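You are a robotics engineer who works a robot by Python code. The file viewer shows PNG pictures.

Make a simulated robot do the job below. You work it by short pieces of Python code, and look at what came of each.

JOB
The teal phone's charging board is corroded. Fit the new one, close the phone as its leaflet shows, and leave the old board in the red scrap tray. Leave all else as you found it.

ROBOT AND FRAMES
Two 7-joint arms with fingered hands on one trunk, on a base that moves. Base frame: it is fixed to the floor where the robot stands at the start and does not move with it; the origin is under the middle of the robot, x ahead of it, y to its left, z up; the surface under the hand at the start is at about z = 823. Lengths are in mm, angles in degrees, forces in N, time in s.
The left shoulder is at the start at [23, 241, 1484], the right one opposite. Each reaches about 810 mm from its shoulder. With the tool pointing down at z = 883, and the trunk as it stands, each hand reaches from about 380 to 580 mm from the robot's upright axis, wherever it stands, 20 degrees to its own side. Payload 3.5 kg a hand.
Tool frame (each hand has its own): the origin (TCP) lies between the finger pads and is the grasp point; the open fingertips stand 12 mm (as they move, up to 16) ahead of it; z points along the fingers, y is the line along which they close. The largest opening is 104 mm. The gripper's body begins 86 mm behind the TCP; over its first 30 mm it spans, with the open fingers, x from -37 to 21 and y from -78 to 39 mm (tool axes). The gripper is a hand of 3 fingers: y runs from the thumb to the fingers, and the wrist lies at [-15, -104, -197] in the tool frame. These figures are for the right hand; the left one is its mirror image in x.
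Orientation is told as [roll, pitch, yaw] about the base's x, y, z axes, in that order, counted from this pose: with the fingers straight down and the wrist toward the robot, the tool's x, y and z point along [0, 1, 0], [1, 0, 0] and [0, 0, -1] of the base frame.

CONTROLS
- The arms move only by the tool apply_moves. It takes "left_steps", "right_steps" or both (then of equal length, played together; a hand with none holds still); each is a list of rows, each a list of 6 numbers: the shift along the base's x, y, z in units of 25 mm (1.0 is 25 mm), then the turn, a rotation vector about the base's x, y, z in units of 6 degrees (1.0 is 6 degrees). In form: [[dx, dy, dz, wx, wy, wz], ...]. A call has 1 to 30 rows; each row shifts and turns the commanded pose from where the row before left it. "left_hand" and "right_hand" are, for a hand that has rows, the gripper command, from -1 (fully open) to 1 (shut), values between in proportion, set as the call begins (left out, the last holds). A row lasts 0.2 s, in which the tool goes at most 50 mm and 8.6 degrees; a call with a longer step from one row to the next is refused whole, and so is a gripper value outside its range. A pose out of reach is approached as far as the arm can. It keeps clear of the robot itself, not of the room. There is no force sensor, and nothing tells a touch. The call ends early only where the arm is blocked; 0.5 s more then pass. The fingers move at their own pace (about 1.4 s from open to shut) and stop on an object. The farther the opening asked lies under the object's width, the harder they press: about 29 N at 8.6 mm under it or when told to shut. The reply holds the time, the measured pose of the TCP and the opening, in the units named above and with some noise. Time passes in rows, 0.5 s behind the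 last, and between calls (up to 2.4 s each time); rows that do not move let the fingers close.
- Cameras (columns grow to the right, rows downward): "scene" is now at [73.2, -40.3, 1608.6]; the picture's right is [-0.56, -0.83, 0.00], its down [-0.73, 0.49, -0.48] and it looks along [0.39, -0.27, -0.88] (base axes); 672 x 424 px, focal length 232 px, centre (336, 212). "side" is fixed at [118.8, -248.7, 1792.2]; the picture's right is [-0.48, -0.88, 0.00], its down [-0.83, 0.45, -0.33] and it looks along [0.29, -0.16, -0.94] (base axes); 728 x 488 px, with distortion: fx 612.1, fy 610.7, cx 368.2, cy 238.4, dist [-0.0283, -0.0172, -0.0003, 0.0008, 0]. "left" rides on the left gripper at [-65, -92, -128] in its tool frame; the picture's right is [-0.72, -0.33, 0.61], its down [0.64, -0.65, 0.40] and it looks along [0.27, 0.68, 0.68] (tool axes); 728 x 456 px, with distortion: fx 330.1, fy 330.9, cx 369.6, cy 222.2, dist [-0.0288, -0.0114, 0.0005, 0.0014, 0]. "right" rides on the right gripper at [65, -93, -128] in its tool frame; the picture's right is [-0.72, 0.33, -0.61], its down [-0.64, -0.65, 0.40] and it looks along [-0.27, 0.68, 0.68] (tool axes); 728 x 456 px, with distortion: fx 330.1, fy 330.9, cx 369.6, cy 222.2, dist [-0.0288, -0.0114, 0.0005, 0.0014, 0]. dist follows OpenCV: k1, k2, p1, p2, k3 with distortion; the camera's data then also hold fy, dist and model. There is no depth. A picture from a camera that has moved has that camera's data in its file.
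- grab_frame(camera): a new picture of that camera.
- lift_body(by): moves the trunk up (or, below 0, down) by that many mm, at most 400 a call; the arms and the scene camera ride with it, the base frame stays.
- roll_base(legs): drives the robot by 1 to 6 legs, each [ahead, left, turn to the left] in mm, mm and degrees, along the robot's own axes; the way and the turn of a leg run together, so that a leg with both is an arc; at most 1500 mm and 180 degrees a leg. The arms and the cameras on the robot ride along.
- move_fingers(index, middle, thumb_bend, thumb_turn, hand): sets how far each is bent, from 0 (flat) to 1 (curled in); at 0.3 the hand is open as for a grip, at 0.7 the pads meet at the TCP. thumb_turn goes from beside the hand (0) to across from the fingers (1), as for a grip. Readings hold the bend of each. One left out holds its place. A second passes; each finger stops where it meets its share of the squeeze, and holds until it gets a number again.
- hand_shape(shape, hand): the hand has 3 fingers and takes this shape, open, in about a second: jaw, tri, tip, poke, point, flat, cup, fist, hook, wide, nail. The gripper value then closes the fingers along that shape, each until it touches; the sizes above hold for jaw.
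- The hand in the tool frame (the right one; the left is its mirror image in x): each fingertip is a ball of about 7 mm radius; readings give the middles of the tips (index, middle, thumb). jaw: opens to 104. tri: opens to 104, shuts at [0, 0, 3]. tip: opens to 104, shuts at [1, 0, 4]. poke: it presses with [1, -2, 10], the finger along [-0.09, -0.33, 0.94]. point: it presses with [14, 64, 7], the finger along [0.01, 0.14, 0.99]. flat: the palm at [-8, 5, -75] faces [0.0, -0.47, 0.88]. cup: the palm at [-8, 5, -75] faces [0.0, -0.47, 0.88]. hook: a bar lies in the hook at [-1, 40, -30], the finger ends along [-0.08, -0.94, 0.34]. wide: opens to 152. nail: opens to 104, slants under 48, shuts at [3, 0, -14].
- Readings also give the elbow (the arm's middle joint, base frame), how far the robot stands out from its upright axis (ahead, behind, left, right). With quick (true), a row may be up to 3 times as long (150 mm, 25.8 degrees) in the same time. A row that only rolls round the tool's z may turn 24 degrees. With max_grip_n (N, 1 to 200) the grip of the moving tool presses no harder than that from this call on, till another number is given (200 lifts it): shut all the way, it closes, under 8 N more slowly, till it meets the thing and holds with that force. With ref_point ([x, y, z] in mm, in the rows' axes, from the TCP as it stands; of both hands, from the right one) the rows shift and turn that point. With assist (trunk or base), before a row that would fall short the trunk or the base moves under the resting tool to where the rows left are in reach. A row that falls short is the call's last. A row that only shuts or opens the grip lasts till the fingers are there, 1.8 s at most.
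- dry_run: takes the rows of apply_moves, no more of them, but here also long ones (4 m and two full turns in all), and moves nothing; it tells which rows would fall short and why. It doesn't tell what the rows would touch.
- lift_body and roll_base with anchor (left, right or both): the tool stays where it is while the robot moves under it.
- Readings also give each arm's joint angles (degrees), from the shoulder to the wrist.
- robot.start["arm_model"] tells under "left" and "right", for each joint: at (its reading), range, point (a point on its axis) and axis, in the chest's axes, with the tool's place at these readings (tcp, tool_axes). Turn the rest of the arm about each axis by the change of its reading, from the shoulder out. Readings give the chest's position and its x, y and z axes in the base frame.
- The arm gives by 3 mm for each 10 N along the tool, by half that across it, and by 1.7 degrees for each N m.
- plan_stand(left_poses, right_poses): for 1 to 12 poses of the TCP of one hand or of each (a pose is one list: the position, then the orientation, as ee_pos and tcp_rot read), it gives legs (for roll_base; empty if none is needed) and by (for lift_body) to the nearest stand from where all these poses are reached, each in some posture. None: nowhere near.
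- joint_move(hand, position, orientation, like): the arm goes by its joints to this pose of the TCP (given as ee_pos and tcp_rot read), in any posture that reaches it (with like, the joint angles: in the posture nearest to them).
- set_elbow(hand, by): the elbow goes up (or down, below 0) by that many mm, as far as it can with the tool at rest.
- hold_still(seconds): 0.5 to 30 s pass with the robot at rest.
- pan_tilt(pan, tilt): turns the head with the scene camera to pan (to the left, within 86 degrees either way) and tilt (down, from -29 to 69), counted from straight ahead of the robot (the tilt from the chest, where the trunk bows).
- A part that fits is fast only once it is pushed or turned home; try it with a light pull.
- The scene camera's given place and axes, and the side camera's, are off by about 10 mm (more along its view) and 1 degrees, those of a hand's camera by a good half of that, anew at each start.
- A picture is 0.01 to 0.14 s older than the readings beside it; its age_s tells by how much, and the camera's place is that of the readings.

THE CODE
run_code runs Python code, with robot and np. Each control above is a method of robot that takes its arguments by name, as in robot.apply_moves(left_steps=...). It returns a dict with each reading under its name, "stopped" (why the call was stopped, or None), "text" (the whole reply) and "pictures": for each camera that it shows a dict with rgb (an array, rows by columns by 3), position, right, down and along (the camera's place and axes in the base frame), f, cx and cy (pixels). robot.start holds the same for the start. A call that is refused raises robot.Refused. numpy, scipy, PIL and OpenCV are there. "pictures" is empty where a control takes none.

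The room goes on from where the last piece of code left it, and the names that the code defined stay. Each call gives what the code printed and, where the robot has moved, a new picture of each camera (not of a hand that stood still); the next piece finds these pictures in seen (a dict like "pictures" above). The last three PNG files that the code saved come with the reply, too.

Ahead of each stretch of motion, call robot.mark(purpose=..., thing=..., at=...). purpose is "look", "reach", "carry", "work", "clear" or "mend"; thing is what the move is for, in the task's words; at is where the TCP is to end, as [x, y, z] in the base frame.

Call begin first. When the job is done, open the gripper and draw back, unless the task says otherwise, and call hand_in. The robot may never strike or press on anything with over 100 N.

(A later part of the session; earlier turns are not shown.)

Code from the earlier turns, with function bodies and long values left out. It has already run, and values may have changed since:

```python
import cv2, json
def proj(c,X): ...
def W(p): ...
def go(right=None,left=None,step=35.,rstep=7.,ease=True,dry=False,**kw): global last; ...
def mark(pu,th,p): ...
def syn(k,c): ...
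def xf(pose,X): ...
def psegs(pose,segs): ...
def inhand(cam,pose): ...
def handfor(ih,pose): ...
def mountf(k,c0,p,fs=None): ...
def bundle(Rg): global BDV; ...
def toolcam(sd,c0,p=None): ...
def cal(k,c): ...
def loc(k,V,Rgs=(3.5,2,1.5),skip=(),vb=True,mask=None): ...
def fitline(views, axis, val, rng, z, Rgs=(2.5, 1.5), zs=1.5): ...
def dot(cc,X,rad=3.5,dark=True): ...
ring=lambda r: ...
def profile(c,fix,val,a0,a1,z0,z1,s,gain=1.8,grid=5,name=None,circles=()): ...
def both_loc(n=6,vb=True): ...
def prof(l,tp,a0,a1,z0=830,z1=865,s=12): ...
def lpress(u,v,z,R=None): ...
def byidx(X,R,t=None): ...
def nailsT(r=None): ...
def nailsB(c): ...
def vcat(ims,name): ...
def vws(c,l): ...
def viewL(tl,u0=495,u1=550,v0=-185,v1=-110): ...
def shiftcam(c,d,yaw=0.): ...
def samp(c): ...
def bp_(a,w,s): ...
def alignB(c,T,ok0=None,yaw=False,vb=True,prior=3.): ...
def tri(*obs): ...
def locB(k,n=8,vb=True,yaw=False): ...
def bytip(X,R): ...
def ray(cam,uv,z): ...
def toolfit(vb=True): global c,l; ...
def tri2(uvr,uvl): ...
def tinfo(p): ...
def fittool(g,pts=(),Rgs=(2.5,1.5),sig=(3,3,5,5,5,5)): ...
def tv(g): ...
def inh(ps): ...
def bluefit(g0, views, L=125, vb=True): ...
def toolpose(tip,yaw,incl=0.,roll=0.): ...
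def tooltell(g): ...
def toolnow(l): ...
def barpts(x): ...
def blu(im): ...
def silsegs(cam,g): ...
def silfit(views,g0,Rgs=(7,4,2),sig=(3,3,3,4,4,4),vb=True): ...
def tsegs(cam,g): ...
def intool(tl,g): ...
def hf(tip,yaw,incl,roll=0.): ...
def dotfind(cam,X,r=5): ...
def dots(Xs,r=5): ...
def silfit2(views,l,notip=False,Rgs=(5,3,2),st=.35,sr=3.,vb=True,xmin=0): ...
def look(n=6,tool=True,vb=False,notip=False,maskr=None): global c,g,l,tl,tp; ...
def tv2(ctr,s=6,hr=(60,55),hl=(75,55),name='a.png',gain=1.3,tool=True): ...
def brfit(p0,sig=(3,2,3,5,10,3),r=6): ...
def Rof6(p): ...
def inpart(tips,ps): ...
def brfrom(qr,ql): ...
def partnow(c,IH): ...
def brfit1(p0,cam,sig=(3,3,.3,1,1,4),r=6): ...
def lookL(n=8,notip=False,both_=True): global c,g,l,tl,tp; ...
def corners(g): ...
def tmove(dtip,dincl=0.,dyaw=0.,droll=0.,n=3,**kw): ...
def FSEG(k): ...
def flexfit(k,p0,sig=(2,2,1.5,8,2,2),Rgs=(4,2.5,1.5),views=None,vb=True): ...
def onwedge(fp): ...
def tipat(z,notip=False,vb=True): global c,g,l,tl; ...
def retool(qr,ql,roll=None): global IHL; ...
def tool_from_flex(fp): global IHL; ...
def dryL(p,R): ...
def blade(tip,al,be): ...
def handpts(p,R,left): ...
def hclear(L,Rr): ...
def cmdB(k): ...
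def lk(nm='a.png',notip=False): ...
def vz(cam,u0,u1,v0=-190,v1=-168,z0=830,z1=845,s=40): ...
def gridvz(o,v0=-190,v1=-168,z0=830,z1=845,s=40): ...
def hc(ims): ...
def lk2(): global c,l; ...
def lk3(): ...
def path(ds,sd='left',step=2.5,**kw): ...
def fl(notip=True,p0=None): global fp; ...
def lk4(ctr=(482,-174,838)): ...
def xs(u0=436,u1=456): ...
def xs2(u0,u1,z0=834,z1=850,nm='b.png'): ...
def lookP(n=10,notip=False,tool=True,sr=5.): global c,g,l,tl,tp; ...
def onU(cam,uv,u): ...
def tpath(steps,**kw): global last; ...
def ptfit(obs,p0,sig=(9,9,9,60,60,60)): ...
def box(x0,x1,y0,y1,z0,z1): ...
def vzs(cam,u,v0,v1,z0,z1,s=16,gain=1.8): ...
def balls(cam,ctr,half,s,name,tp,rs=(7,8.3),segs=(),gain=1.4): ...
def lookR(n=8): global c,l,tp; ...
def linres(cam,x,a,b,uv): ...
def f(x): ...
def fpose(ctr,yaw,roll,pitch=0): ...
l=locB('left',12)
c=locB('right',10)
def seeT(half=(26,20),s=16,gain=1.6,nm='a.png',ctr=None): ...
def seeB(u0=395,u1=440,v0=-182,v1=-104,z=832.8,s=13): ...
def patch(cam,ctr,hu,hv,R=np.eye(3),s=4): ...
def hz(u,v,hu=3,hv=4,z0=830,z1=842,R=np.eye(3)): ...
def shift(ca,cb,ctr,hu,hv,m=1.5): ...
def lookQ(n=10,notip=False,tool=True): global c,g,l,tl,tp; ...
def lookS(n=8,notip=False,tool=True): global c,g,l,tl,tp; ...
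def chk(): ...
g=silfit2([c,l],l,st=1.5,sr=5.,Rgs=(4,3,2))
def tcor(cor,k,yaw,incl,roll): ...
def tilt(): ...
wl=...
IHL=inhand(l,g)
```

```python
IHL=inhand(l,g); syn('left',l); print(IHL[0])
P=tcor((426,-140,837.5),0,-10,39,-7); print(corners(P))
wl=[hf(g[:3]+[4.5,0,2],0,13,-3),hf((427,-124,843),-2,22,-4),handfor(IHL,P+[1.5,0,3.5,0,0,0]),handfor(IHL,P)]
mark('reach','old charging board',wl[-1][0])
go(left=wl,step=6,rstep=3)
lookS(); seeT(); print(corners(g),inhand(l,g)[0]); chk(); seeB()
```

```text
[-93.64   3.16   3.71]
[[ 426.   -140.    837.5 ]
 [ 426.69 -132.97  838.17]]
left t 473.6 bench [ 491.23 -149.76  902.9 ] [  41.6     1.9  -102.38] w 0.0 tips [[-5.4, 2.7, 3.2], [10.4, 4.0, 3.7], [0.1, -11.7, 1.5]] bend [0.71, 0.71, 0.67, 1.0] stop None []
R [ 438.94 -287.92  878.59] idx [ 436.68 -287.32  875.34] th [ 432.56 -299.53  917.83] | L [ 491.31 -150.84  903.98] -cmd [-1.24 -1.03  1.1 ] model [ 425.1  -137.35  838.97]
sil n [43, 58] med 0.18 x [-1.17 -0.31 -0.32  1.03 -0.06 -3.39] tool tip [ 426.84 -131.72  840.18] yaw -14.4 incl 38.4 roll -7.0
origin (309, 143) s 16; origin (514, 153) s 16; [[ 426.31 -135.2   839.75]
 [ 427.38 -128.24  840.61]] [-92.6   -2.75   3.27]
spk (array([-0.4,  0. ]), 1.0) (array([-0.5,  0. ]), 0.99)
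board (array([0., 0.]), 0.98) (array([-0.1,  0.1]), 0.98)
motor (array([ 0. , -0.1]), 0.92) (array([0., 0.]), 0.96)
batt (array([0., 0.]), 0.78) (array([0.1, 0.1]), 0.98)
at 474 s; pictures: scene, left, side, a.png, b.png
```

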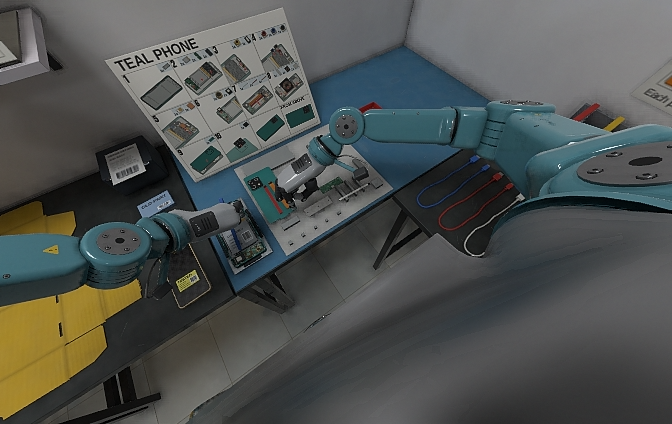

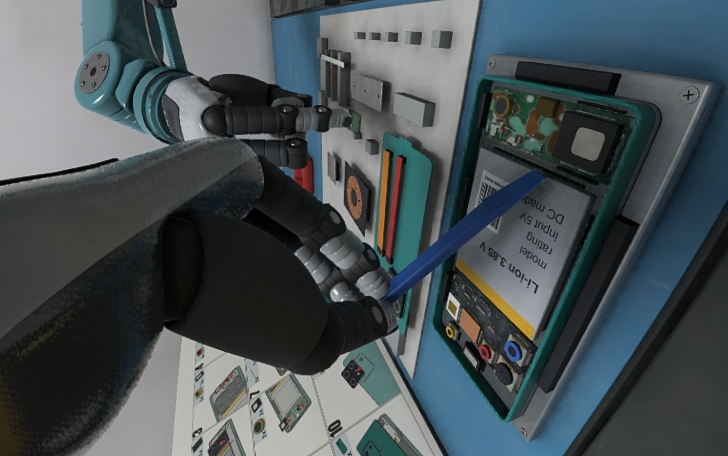

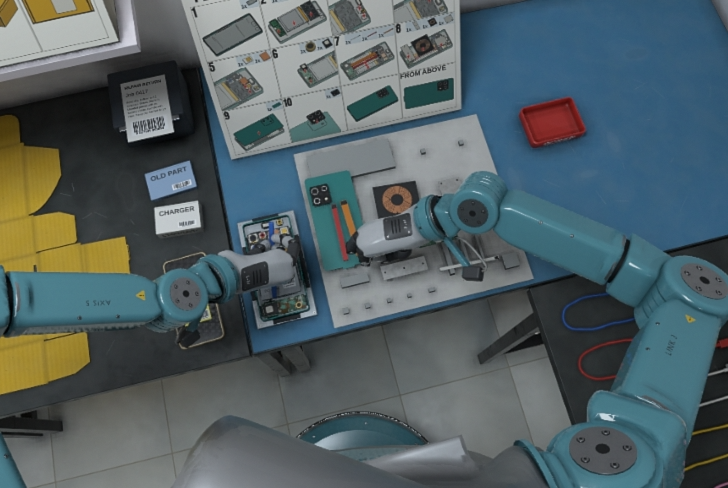

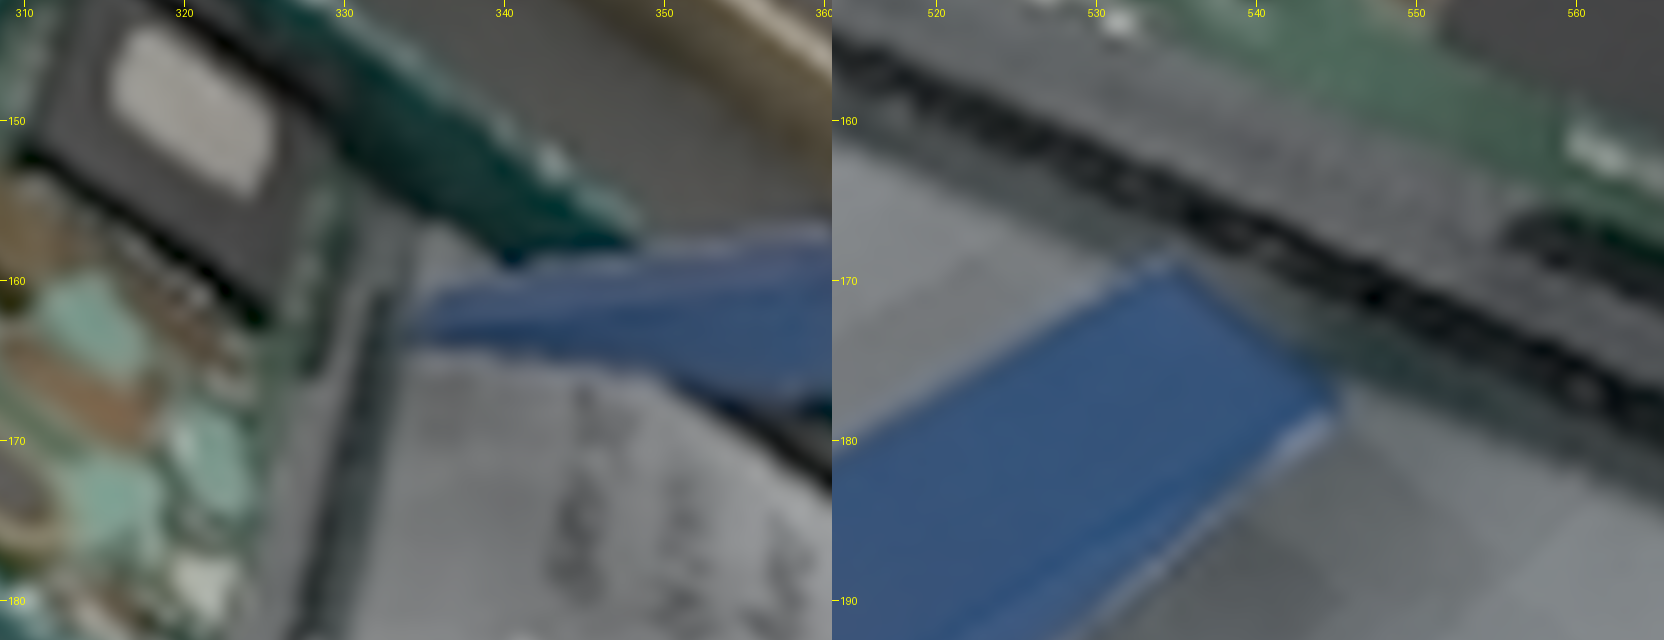

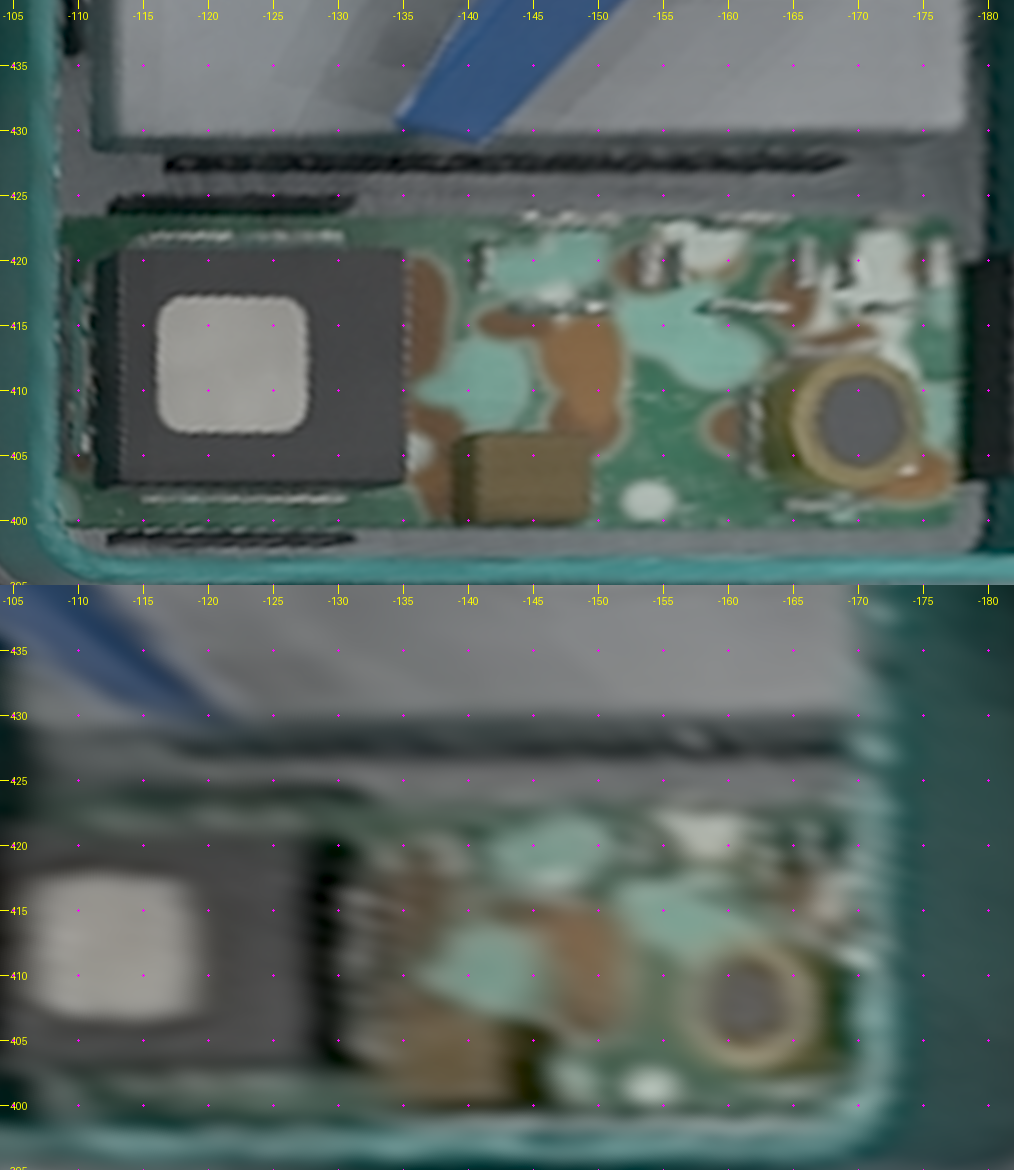

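```python
IHL=inhand(l,g)
tpath([((-0.3,-5.6,-1.0),0.5,3,0,3),((-0.9,0,-3.7),0,0,0,3)])
lookS(); seeT(); print(corners(g),inhand(l,g)[0])
```

```text
left t 475.0 bench [ 492.72 -153.82  898.7 ] [ 42.     1.6  -99.48] w 0.0 tips [[-5.4, 2.7, 3.2], [10.4, 4.0, 3.7], [0.4, -10.1, 2.6]] bend [0.71, 0.71, 0.67, 1.0] stop None []
R [ 439.14 -288.01  878.26] idx [ 436.88 -287.41  875.01] th [ 432.78 -299.62  917.51] | L [ 490.93 -153.51  900.47] -cmd [-0.78 -1.61  1.7 ] model [ 425.9  -138.11  836.23]
sil n [48, 58] med 0.18 x [ 0.54  0.06 -0.08  0.28 -0.13 -0.18] tool tip [ 425.42 -137.8   836.02] yaw -11.4 incl 38.6 roll -6.8
origin (304, 147) s 16; origin (515, 152) s 16; [[ 425.05 -141.31  835.6 ]
 [ 425.79 -134.3   836.43]] [-93.13  -2.97   3.09]
at 475 s; pictures: scene, left, side, a.png
```

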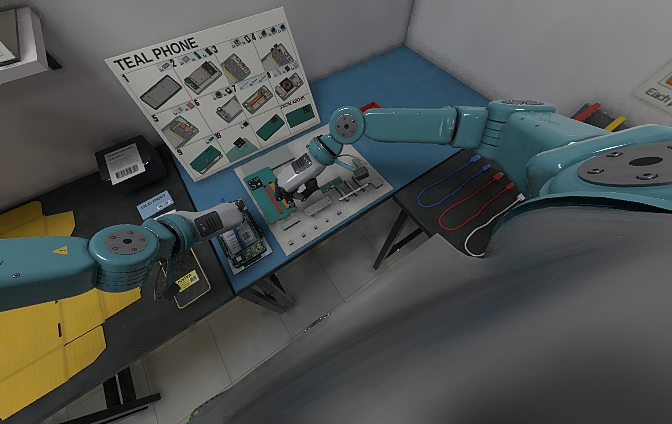

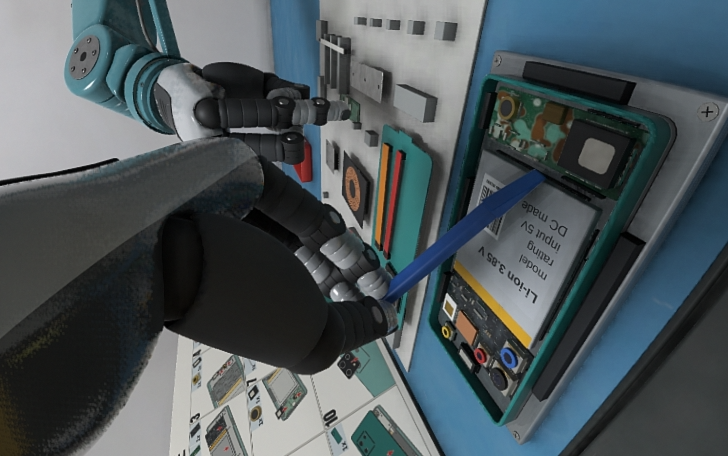

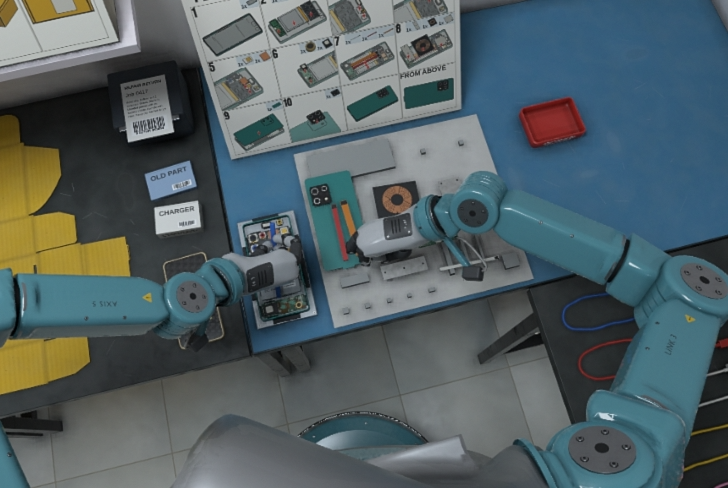

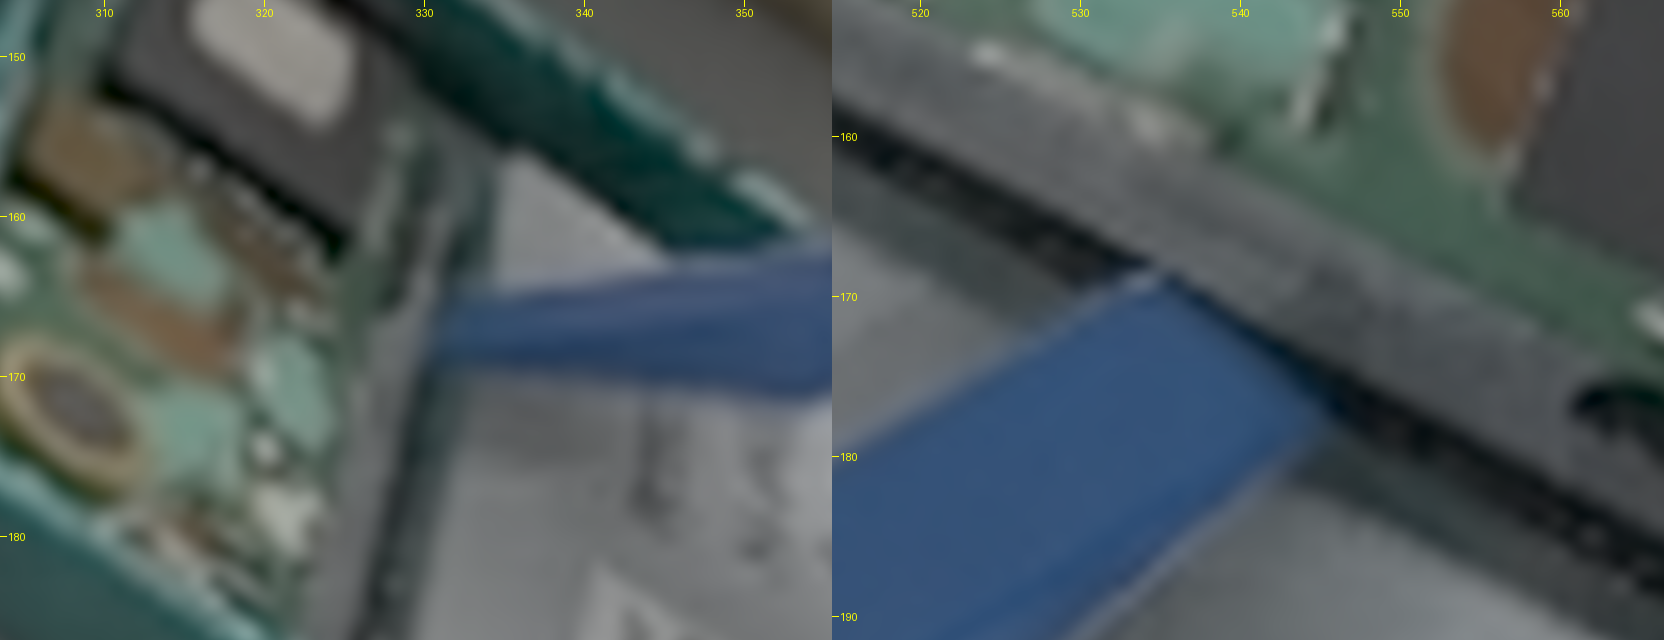

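```python
IHL=inhand(l,g); SPref=(l,c)
mark('work','old charging board',cmdB('left')[0]+[-7,0,-2])
tpath([((-0.7,0.9,-4.8),3.5,0,0,4),((-3.3,0.6,-2.0),0,0,0,5)])
lookS(notip=2); seeT(); print(corners(g)); chk(); tilt()
```

```text
left t 476.9 bench [ 484.97 -149.56  898.7 ] [ 46.2    1.7  -99.08] w 0.6 tips [[-5.4, 2.7, 3.2], [10.4, 4.0, 3.7], [-0.2, -9.9, 2.4]] bend [0.71, 0.71, 0.67, 1.0] stop None []
R [ 439.1  -288.08  878.41] idx [ 436.83 -287.48  875.16] th [ 432.72 -299.7   917.65] | L [ 485.48 -150.26  898.92] -cmd [ 1.76 -0.67  2.97] model [ 424.6  -135.39  829.89]
sil n [47, 52] med 0.15 x [-0.72  0.16  0.24  0.22 -1.01 -0.17] tool tip [ 423.77 -135.41  831.75] yaw -11.5 incl 41.7 roll -6.5
origin (301, 148) s 16; origin (512, 151) s 16; [[ 423.42 -138.92  831.35]
 [ 424.12 -131.9   832.15]]
spk (array([0.1, 0. ]), 1.0) (array([-0.1,  0. ]), 1.0)
board (array([0., 0.]), 0.98) (array([-0.1, -0.1]), 0.99)
motor (array([-0.1,  0.1]), 0.91) (array([ 0. , -0.1]), 0.97)
batt (array([0. , 2.3]), 0.92) (array([ 0. , -0.2]), 0.95)
[(np.float64(832.6), 0.91), (np.float64(832.6), 0.83), (np.float64(832.8), 0.91)]
at 477 s; pictures: scene, left, side, a.png
```

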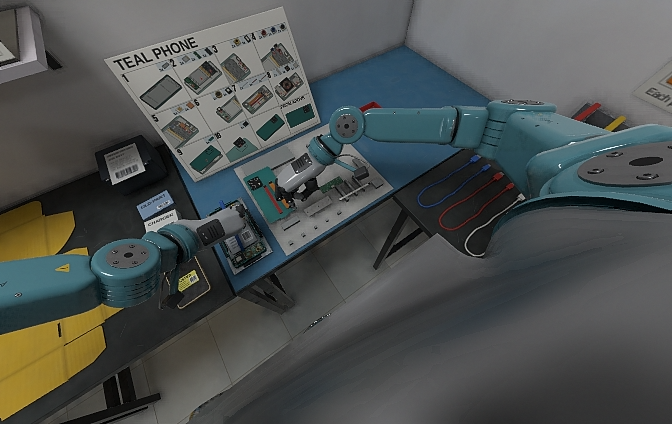

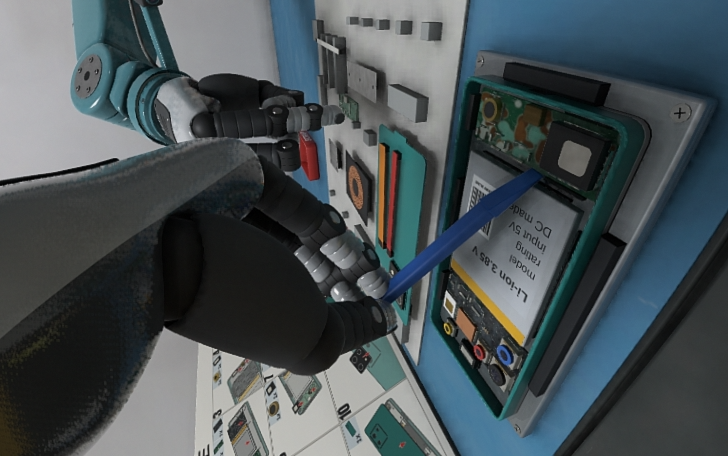

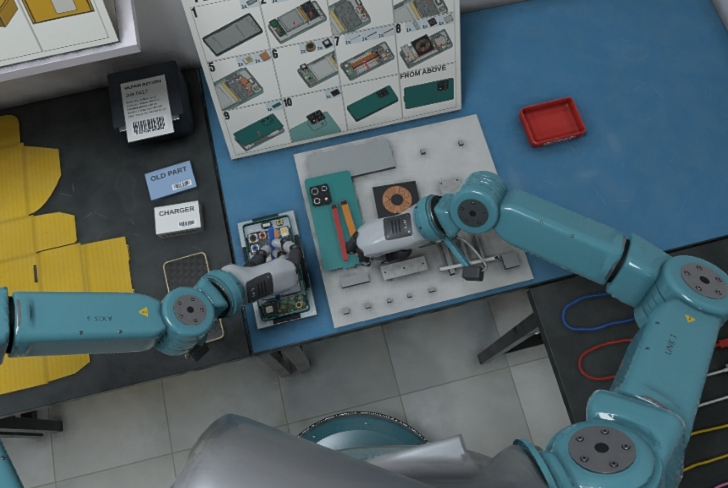

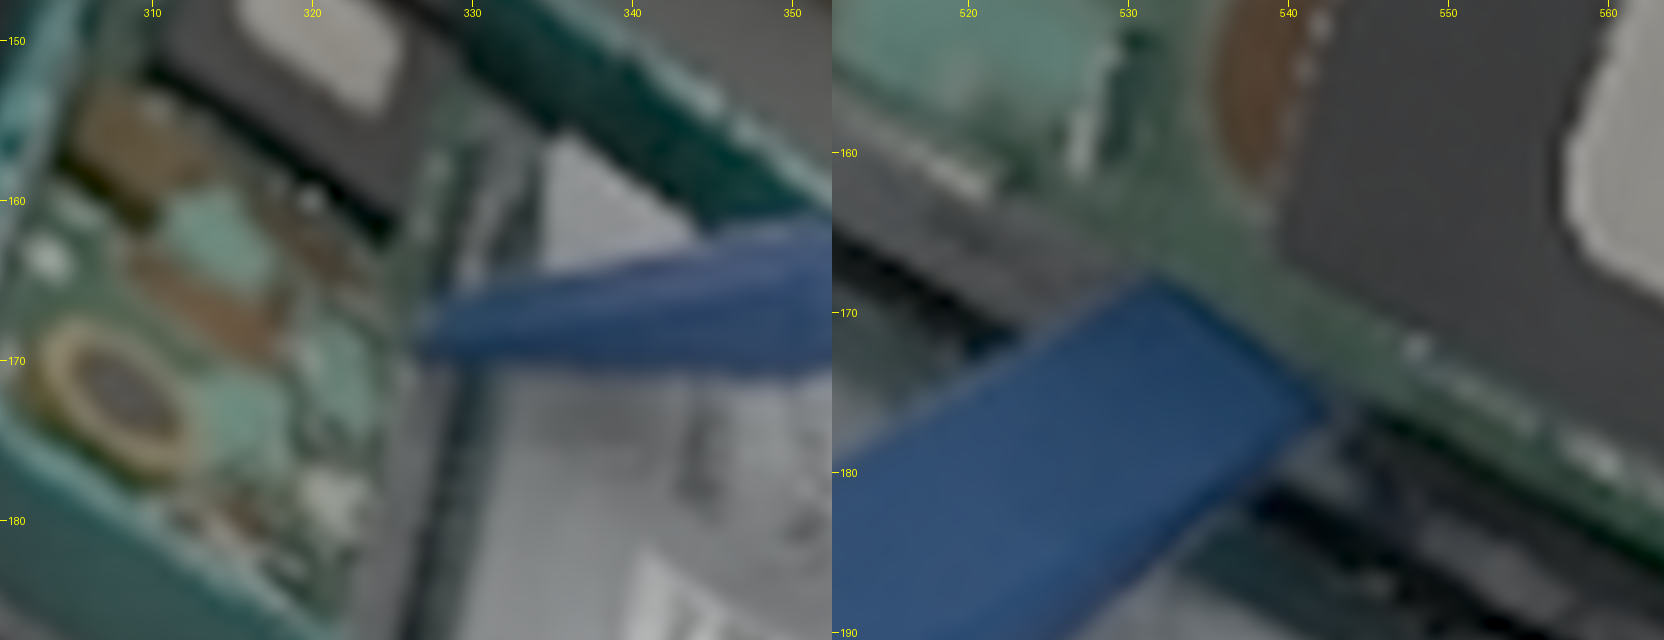

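```python
import inspect
lookS(); print(g.round(2)); print(corners(g).round(2)); seeT(); seeB(); chk(); tilt()
from PIL import Image
Image.fromarray(l['rgb'].astype(np.uint8)).save('c.png')
```

```text
R [ 439.09 -288.07  878.4 ] idx [ 436.83 -287.47  875.15] th [ 432.72 -299.69  917.65] | L [ 485.48 -150.26  898.92] -cmd [ 1.76 -0.67  2.97] model [ 424.6  -135.39  829.89]
sil n [50, 58] med 0.16 x [-0.96  0.14  0.28  0.07 -0.96 -0.13] tool tip [ 423.98 -135.49  831.87] yaw -11.4 incl 41.7 roll -6.6
[ 423.98 -135.49  831.87  -62.29   -6.22  160.71]
[[ 423.64 -139.    831.47]
 [ 424.32 -131.98  832.28]]
origin (301, 148) s 16; origin (512, 152) s 16; spk (array([0.1, 0. ]), 1.0) (array([-0.1, -0.1]), 1.0)
board (array([0., 0.]), 0.98) (array([-0.1, -0.1]), 0.99)
motor (array([-0.1,  0.1]), 0.91) (array([ 0. , -0.1]), 0.97)
batt (array([0. , 2.3]), 0.92) (array([ 0. , -0.2]), 0.95)
[(np.float64(832.6), 0.91), (np.float64(832.6), 0.82), (np.float64(832.8), 0.91)]
at 477 s; pictures: a.png, b.png, c.png
```

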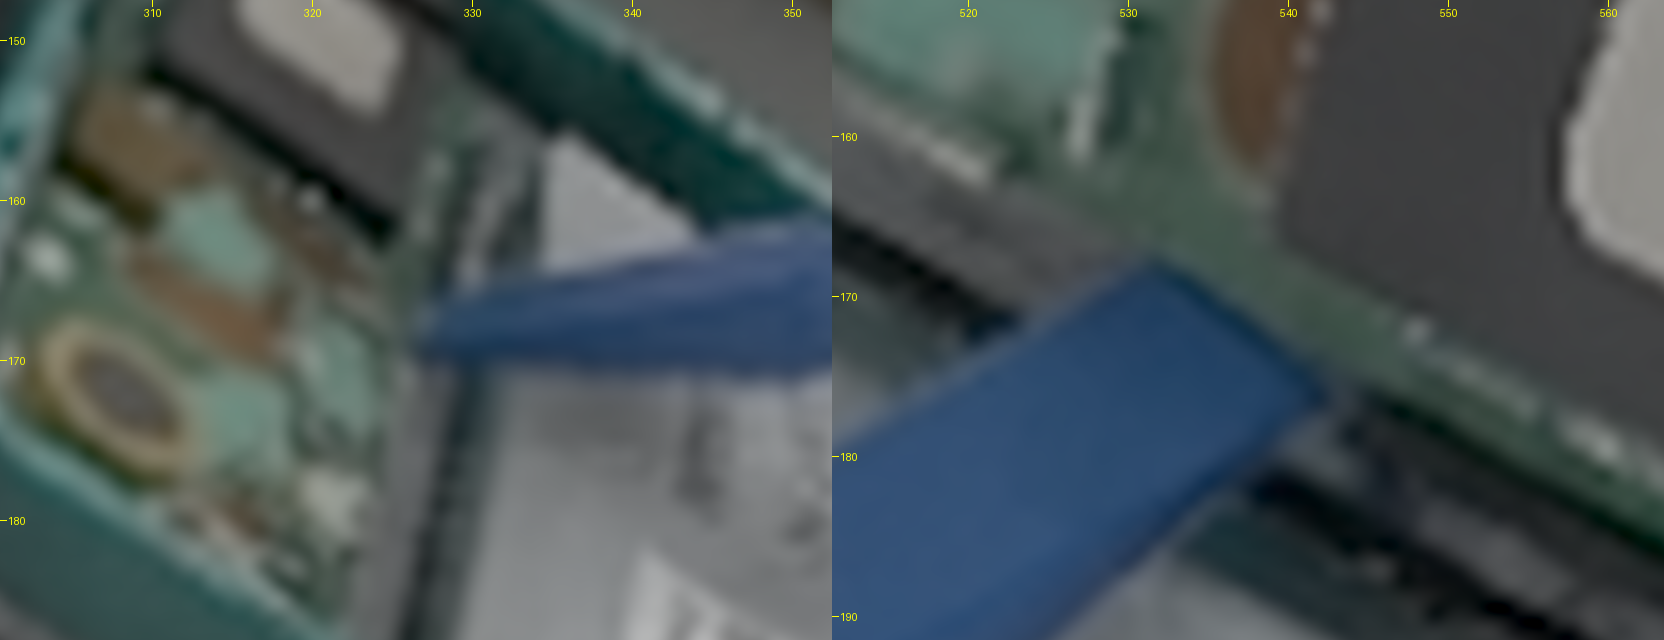

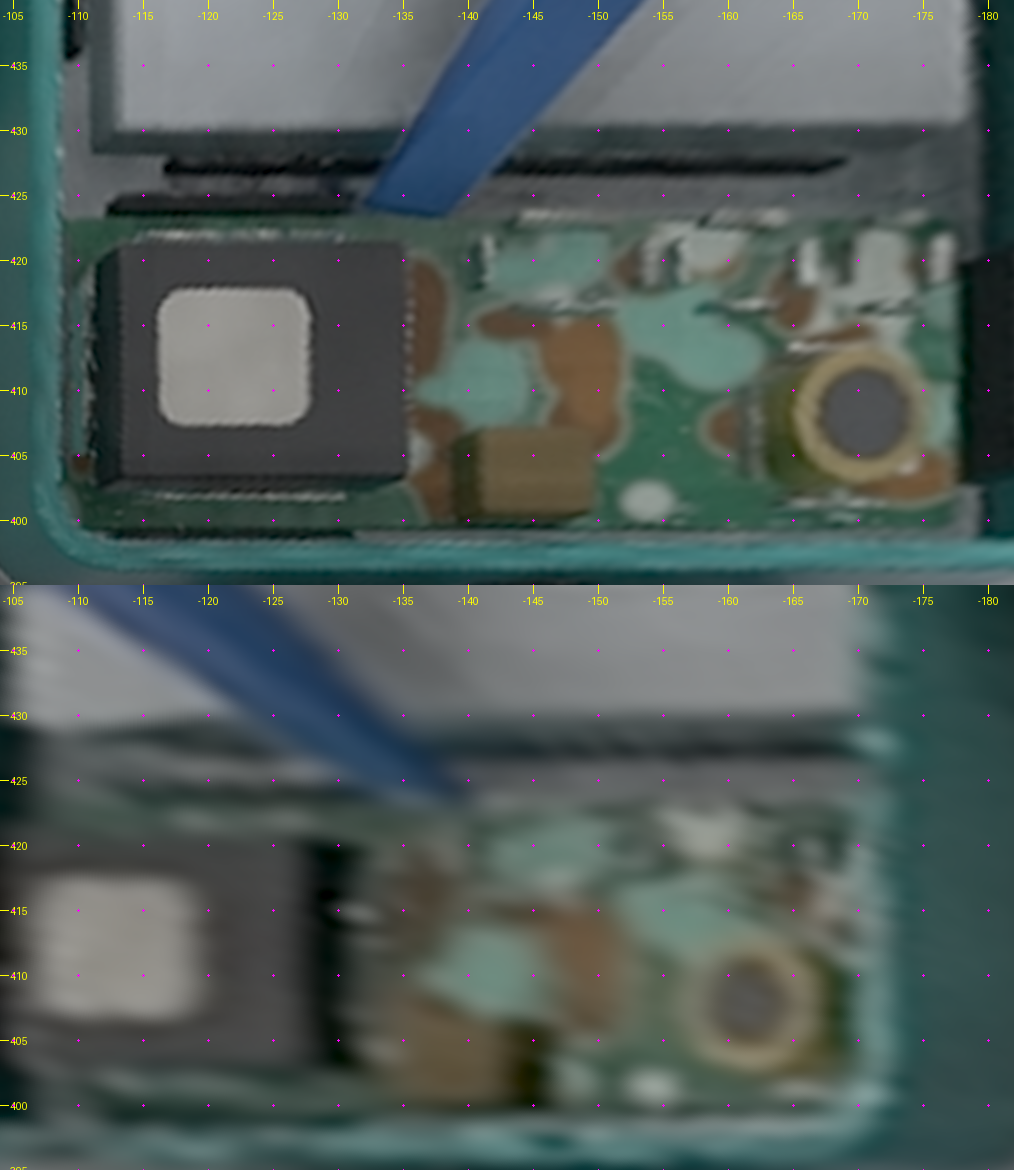

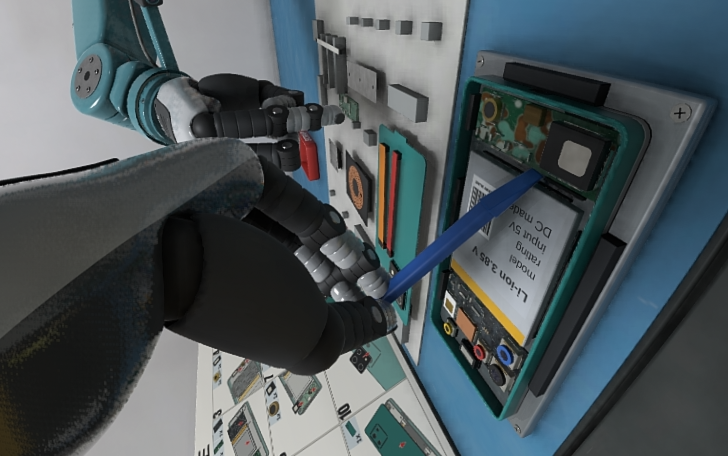

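```python
mark('work','old charging board (prise its far edge up)',cmdB('left')[0])
print(IHL[0].round(1), inhand(l,g)[0].round(1))
tpath([((0.2,0.3,0.3),0,7,22,8)],max_grip_n=20)
lookS(); print(corners(g).round(2)); seeT(); seeB(); chk(); tilt()
```

```text
[-93.1  -3.    3.1] [-92.1  -2.8   1.3]
left t 478.9 bench [ 485.36 -139.32  898.1 ] [  47.3   -14.4  -107.38] w 1.9 tips [[-6.3, 3.4, 4.2], [11.7, 5.4, 3.2], [-0.2, -9.9, 2.4]] bend [0.71, 0.71, 0.66, 1.0] stop None []
R [ 438.97 -287.74  878.57] idx [ 436.7  -287.13  875.32] th [ 432.59 -299.35  917.81] | L [ 486.49 -139.    898.88] -cmd [ 1.15 -0.59  2.41] model [ 424.08 -134.71  829.75]
sil n [50, 57] med 0.18 x [-1.15 -0.18  0.68 -2.14 -0.52  1.6 ] tool tip [ 423.43 -136.62  832.  ] yaw -2.7 incl 41.7 roll 9.0
[[ 422.76 -140.06  832.56]
 [ 424.09 -133.18  831.44]]
origin (300, 149) s 16; origin (508, 150) s 16; spk (array([ 1. , -0.7]), 0.98) (array([0.7, 0.8]), 0.99)
board (array([-1. , -0.2]), 0.96) (array([-1.2,  0.3]), 0.98)
motor (array([-2.3,  0.4]), 0.69) (array([-2.4,  0.4]), 0.93)
batt (array([-3., -3.]), 0.71) (array([-0.2,  0.4]), 0.91)
[(np.float64(832.7), 0.92), (np.float64(832.9), 0.96), (np.float64(833.0), 0.92)]
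at 479 s; pictures: scene, left, side, a.png, b.png
```

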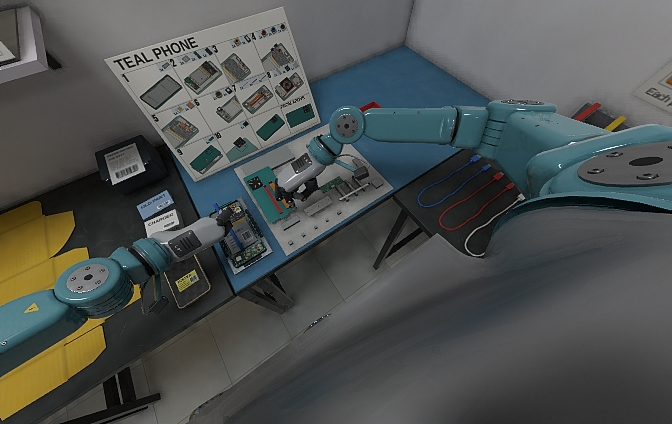

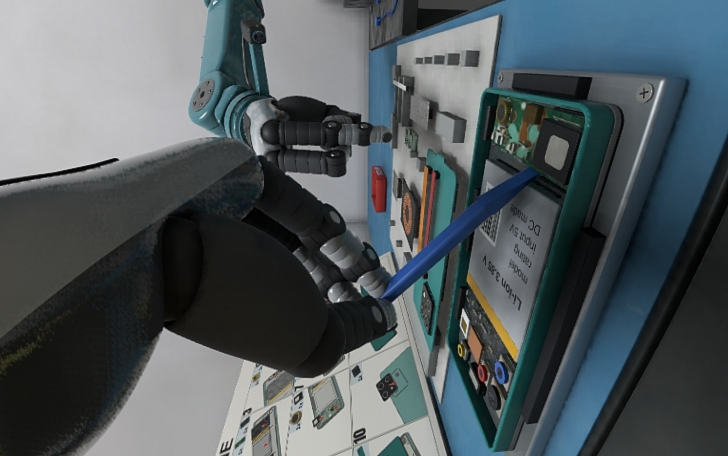

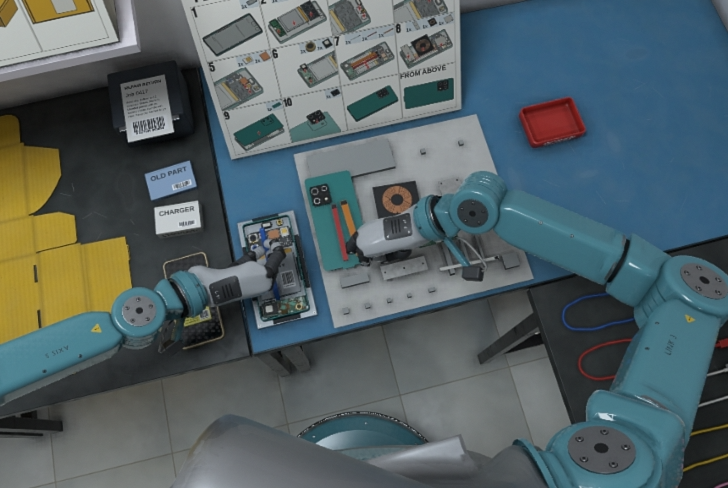

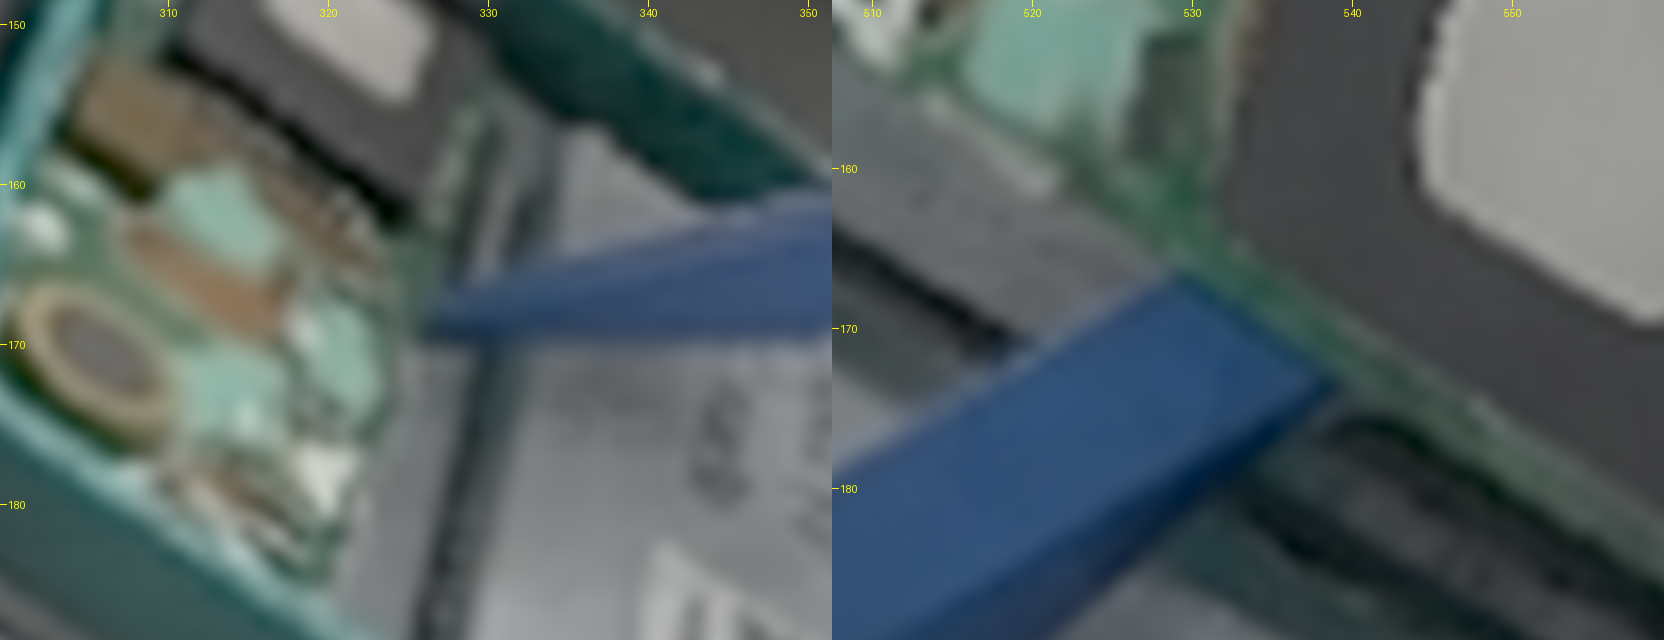

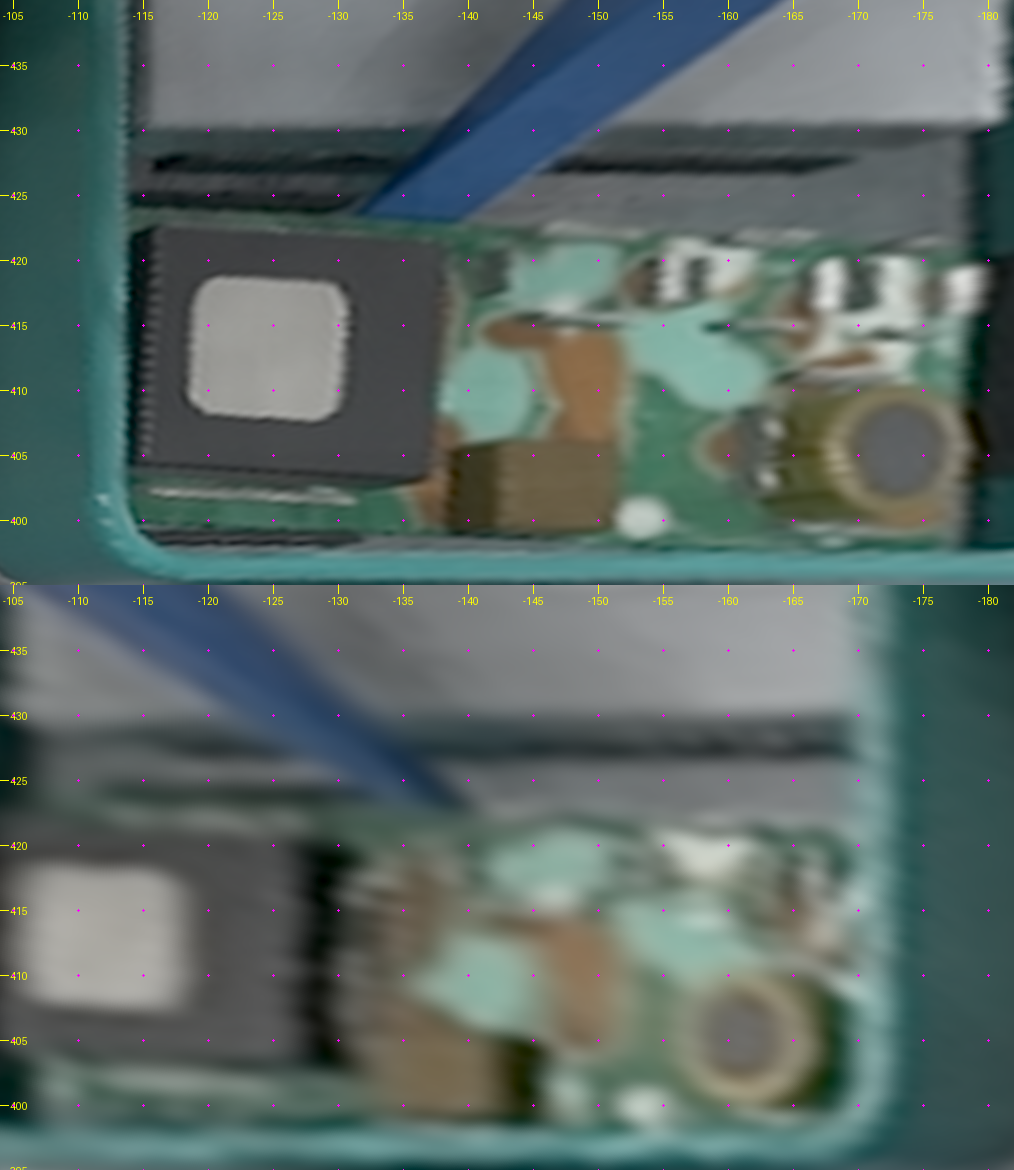

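```python
from scipy.optimize import least_squares
from scipy.ndimage import map_coordinates
BC0=np.array([411.45,-143.3,832.7])
def samp(cam,X,sig=0.6):
    key='_bl%g'%sig
    if key not in cam: cam[key]=cv2.GaussianBlur(cam.get('fl',cam['rgb']).astype(np.float32),(0,0),sig)
    uv=proj(cam,W(X)); return np.stack([map_coordinates(cam[key][...,k],[uv[:,1],uv[:,0]],order=1,mode='nearest') for k in range(3)],1)
uu,vv=np.meshgrid(np.arange(400,422.6,.4),np.arange(-163,-137,.4)); BP=np.c_[uu.ravel(),vv.ravel(),np.full(uu.size,832.7)]
m=~((BP[:,0]<408)&(BP[:,1]>-153))&~((BP[:,0]>415.5)&(BP[:,1]<-152))&~((BP[:,0]<413)&(BP[:,1]<-158))&~(BP[:,1]>-140)
BP=BP[m]
def bfit(x0=np.zeros(6),cams=None,vb=True,sigs=(1.2,.6)):
    cams=cams or [(SPref[0],l),(SPref[1],c)]
    x=np.array(x0,float)
    for sig in sigs:
        refs=[samp(a,BP,sig) for a,b in cams]
        def f(x):
            X=xf(fpose(BC0+x[:3],x[3],x[4],x[5]),BP-BC0); o=[]
            for (a,b),r in zip(cams,refs):
                s=samp(b,X,sig); s=s-s.mean(0); r0=r-r.mean(0); o.append((s/s.std()-r0/r0.std()).ravel())
            return np.concatenate(o+[x[4:]*0.01])
        r=least_squares(f,x,loss='soft_l1',f_scale=.3,diff_step=None,x_scale=[1,1,1,2,2,2]); x=r.x
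    P=fpose(BC0+x[:3],x[3],x[4],x[5])
    if vb:
        print('board d',x[:3].round(2),'yaw,roll,pitch',x[3:].round(1),'rms',np.sqrt((r.fun**2).mean()).round(2))
        print('corners NL,FL,FR,NR',xf(P,[(-12,35,0),(12,35,0),(12,-35,0),(-12,-35,0)]).round(1).tolist(),'far edge mid',xf(P,[(12,6,0)]).round(1))
    return x
bx=bfit([-1,0,0,-3,0,0])
```

```text
board d [-0.89 -0.09  0.13] yaw,roll,pitch [-2.9 -0.  -0.1] rms 0.3
corners NL,FL,FR,NR [[400.3, -107.8, 832.8], [424.3, -109.0, 832.8], [420.8, -178.9, 832.9], [396.8, -177.7, 832.8]] far edge mid [[ 422.8 -138.   832.8]]
at 479 s; pictures: none, as the robot has not moved
```

```python
tpath([((0.1,0.6,-0.6),0,9,-12,5)],max_grip_n=20)
lookS(); print(corners(g).round(2)); seeT(); bx=bfit(bx)
```

```text
left t 480.2 bench [ 485.7  -130.43  898.2 ] [ 46.1   -5.9  -90.18] w 2.0 tips [[-5.9, 3.2, 2.9], [11.7, 5.4, 3.2], [-0.4, -10.0, 2.3]] bend [0.71, 0.71, 0.66, 1.0] stop None []
R [ 439.1  -288.02  878.6 ] idx [ 436.83 -287.42  875.35] th [ 432.72 -299.63  917.85] | L [ 486.05 -129.83  898.69] -cmd [ 0.6  -0.08  2.83] model [ 423.6  -133.63  829.57]
sil n [53, 59] med 0.16 x [-1.13  0.03  0.24 -0.15 -0.94  1.77] tool tip [ 423.4  -136.58  831.7 ] yaw 6.7 incl 41.6 roll 2.0
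[[ 423.71 -140.11  831.82]
 [ 423.09 -133.04  831.58]]
origin (300, 149) s 16; origin (507, 148) s 16; board d [-0.94 -0.15  0.05] yaw,roll,pitch [-2.8 -0.1 -0. ] rms 0.32
corners NL,FL,FR,NR [[400.2, -107.9, 832.7], [424.2, -109.1, 832.7], [420.8, -179.0, 832.8], [396.8, -177.8, 832.8]] far edge mid [[ 422.8 -138.   832.8]]
at 480 s; pictures: scene, left, side, a.png
```

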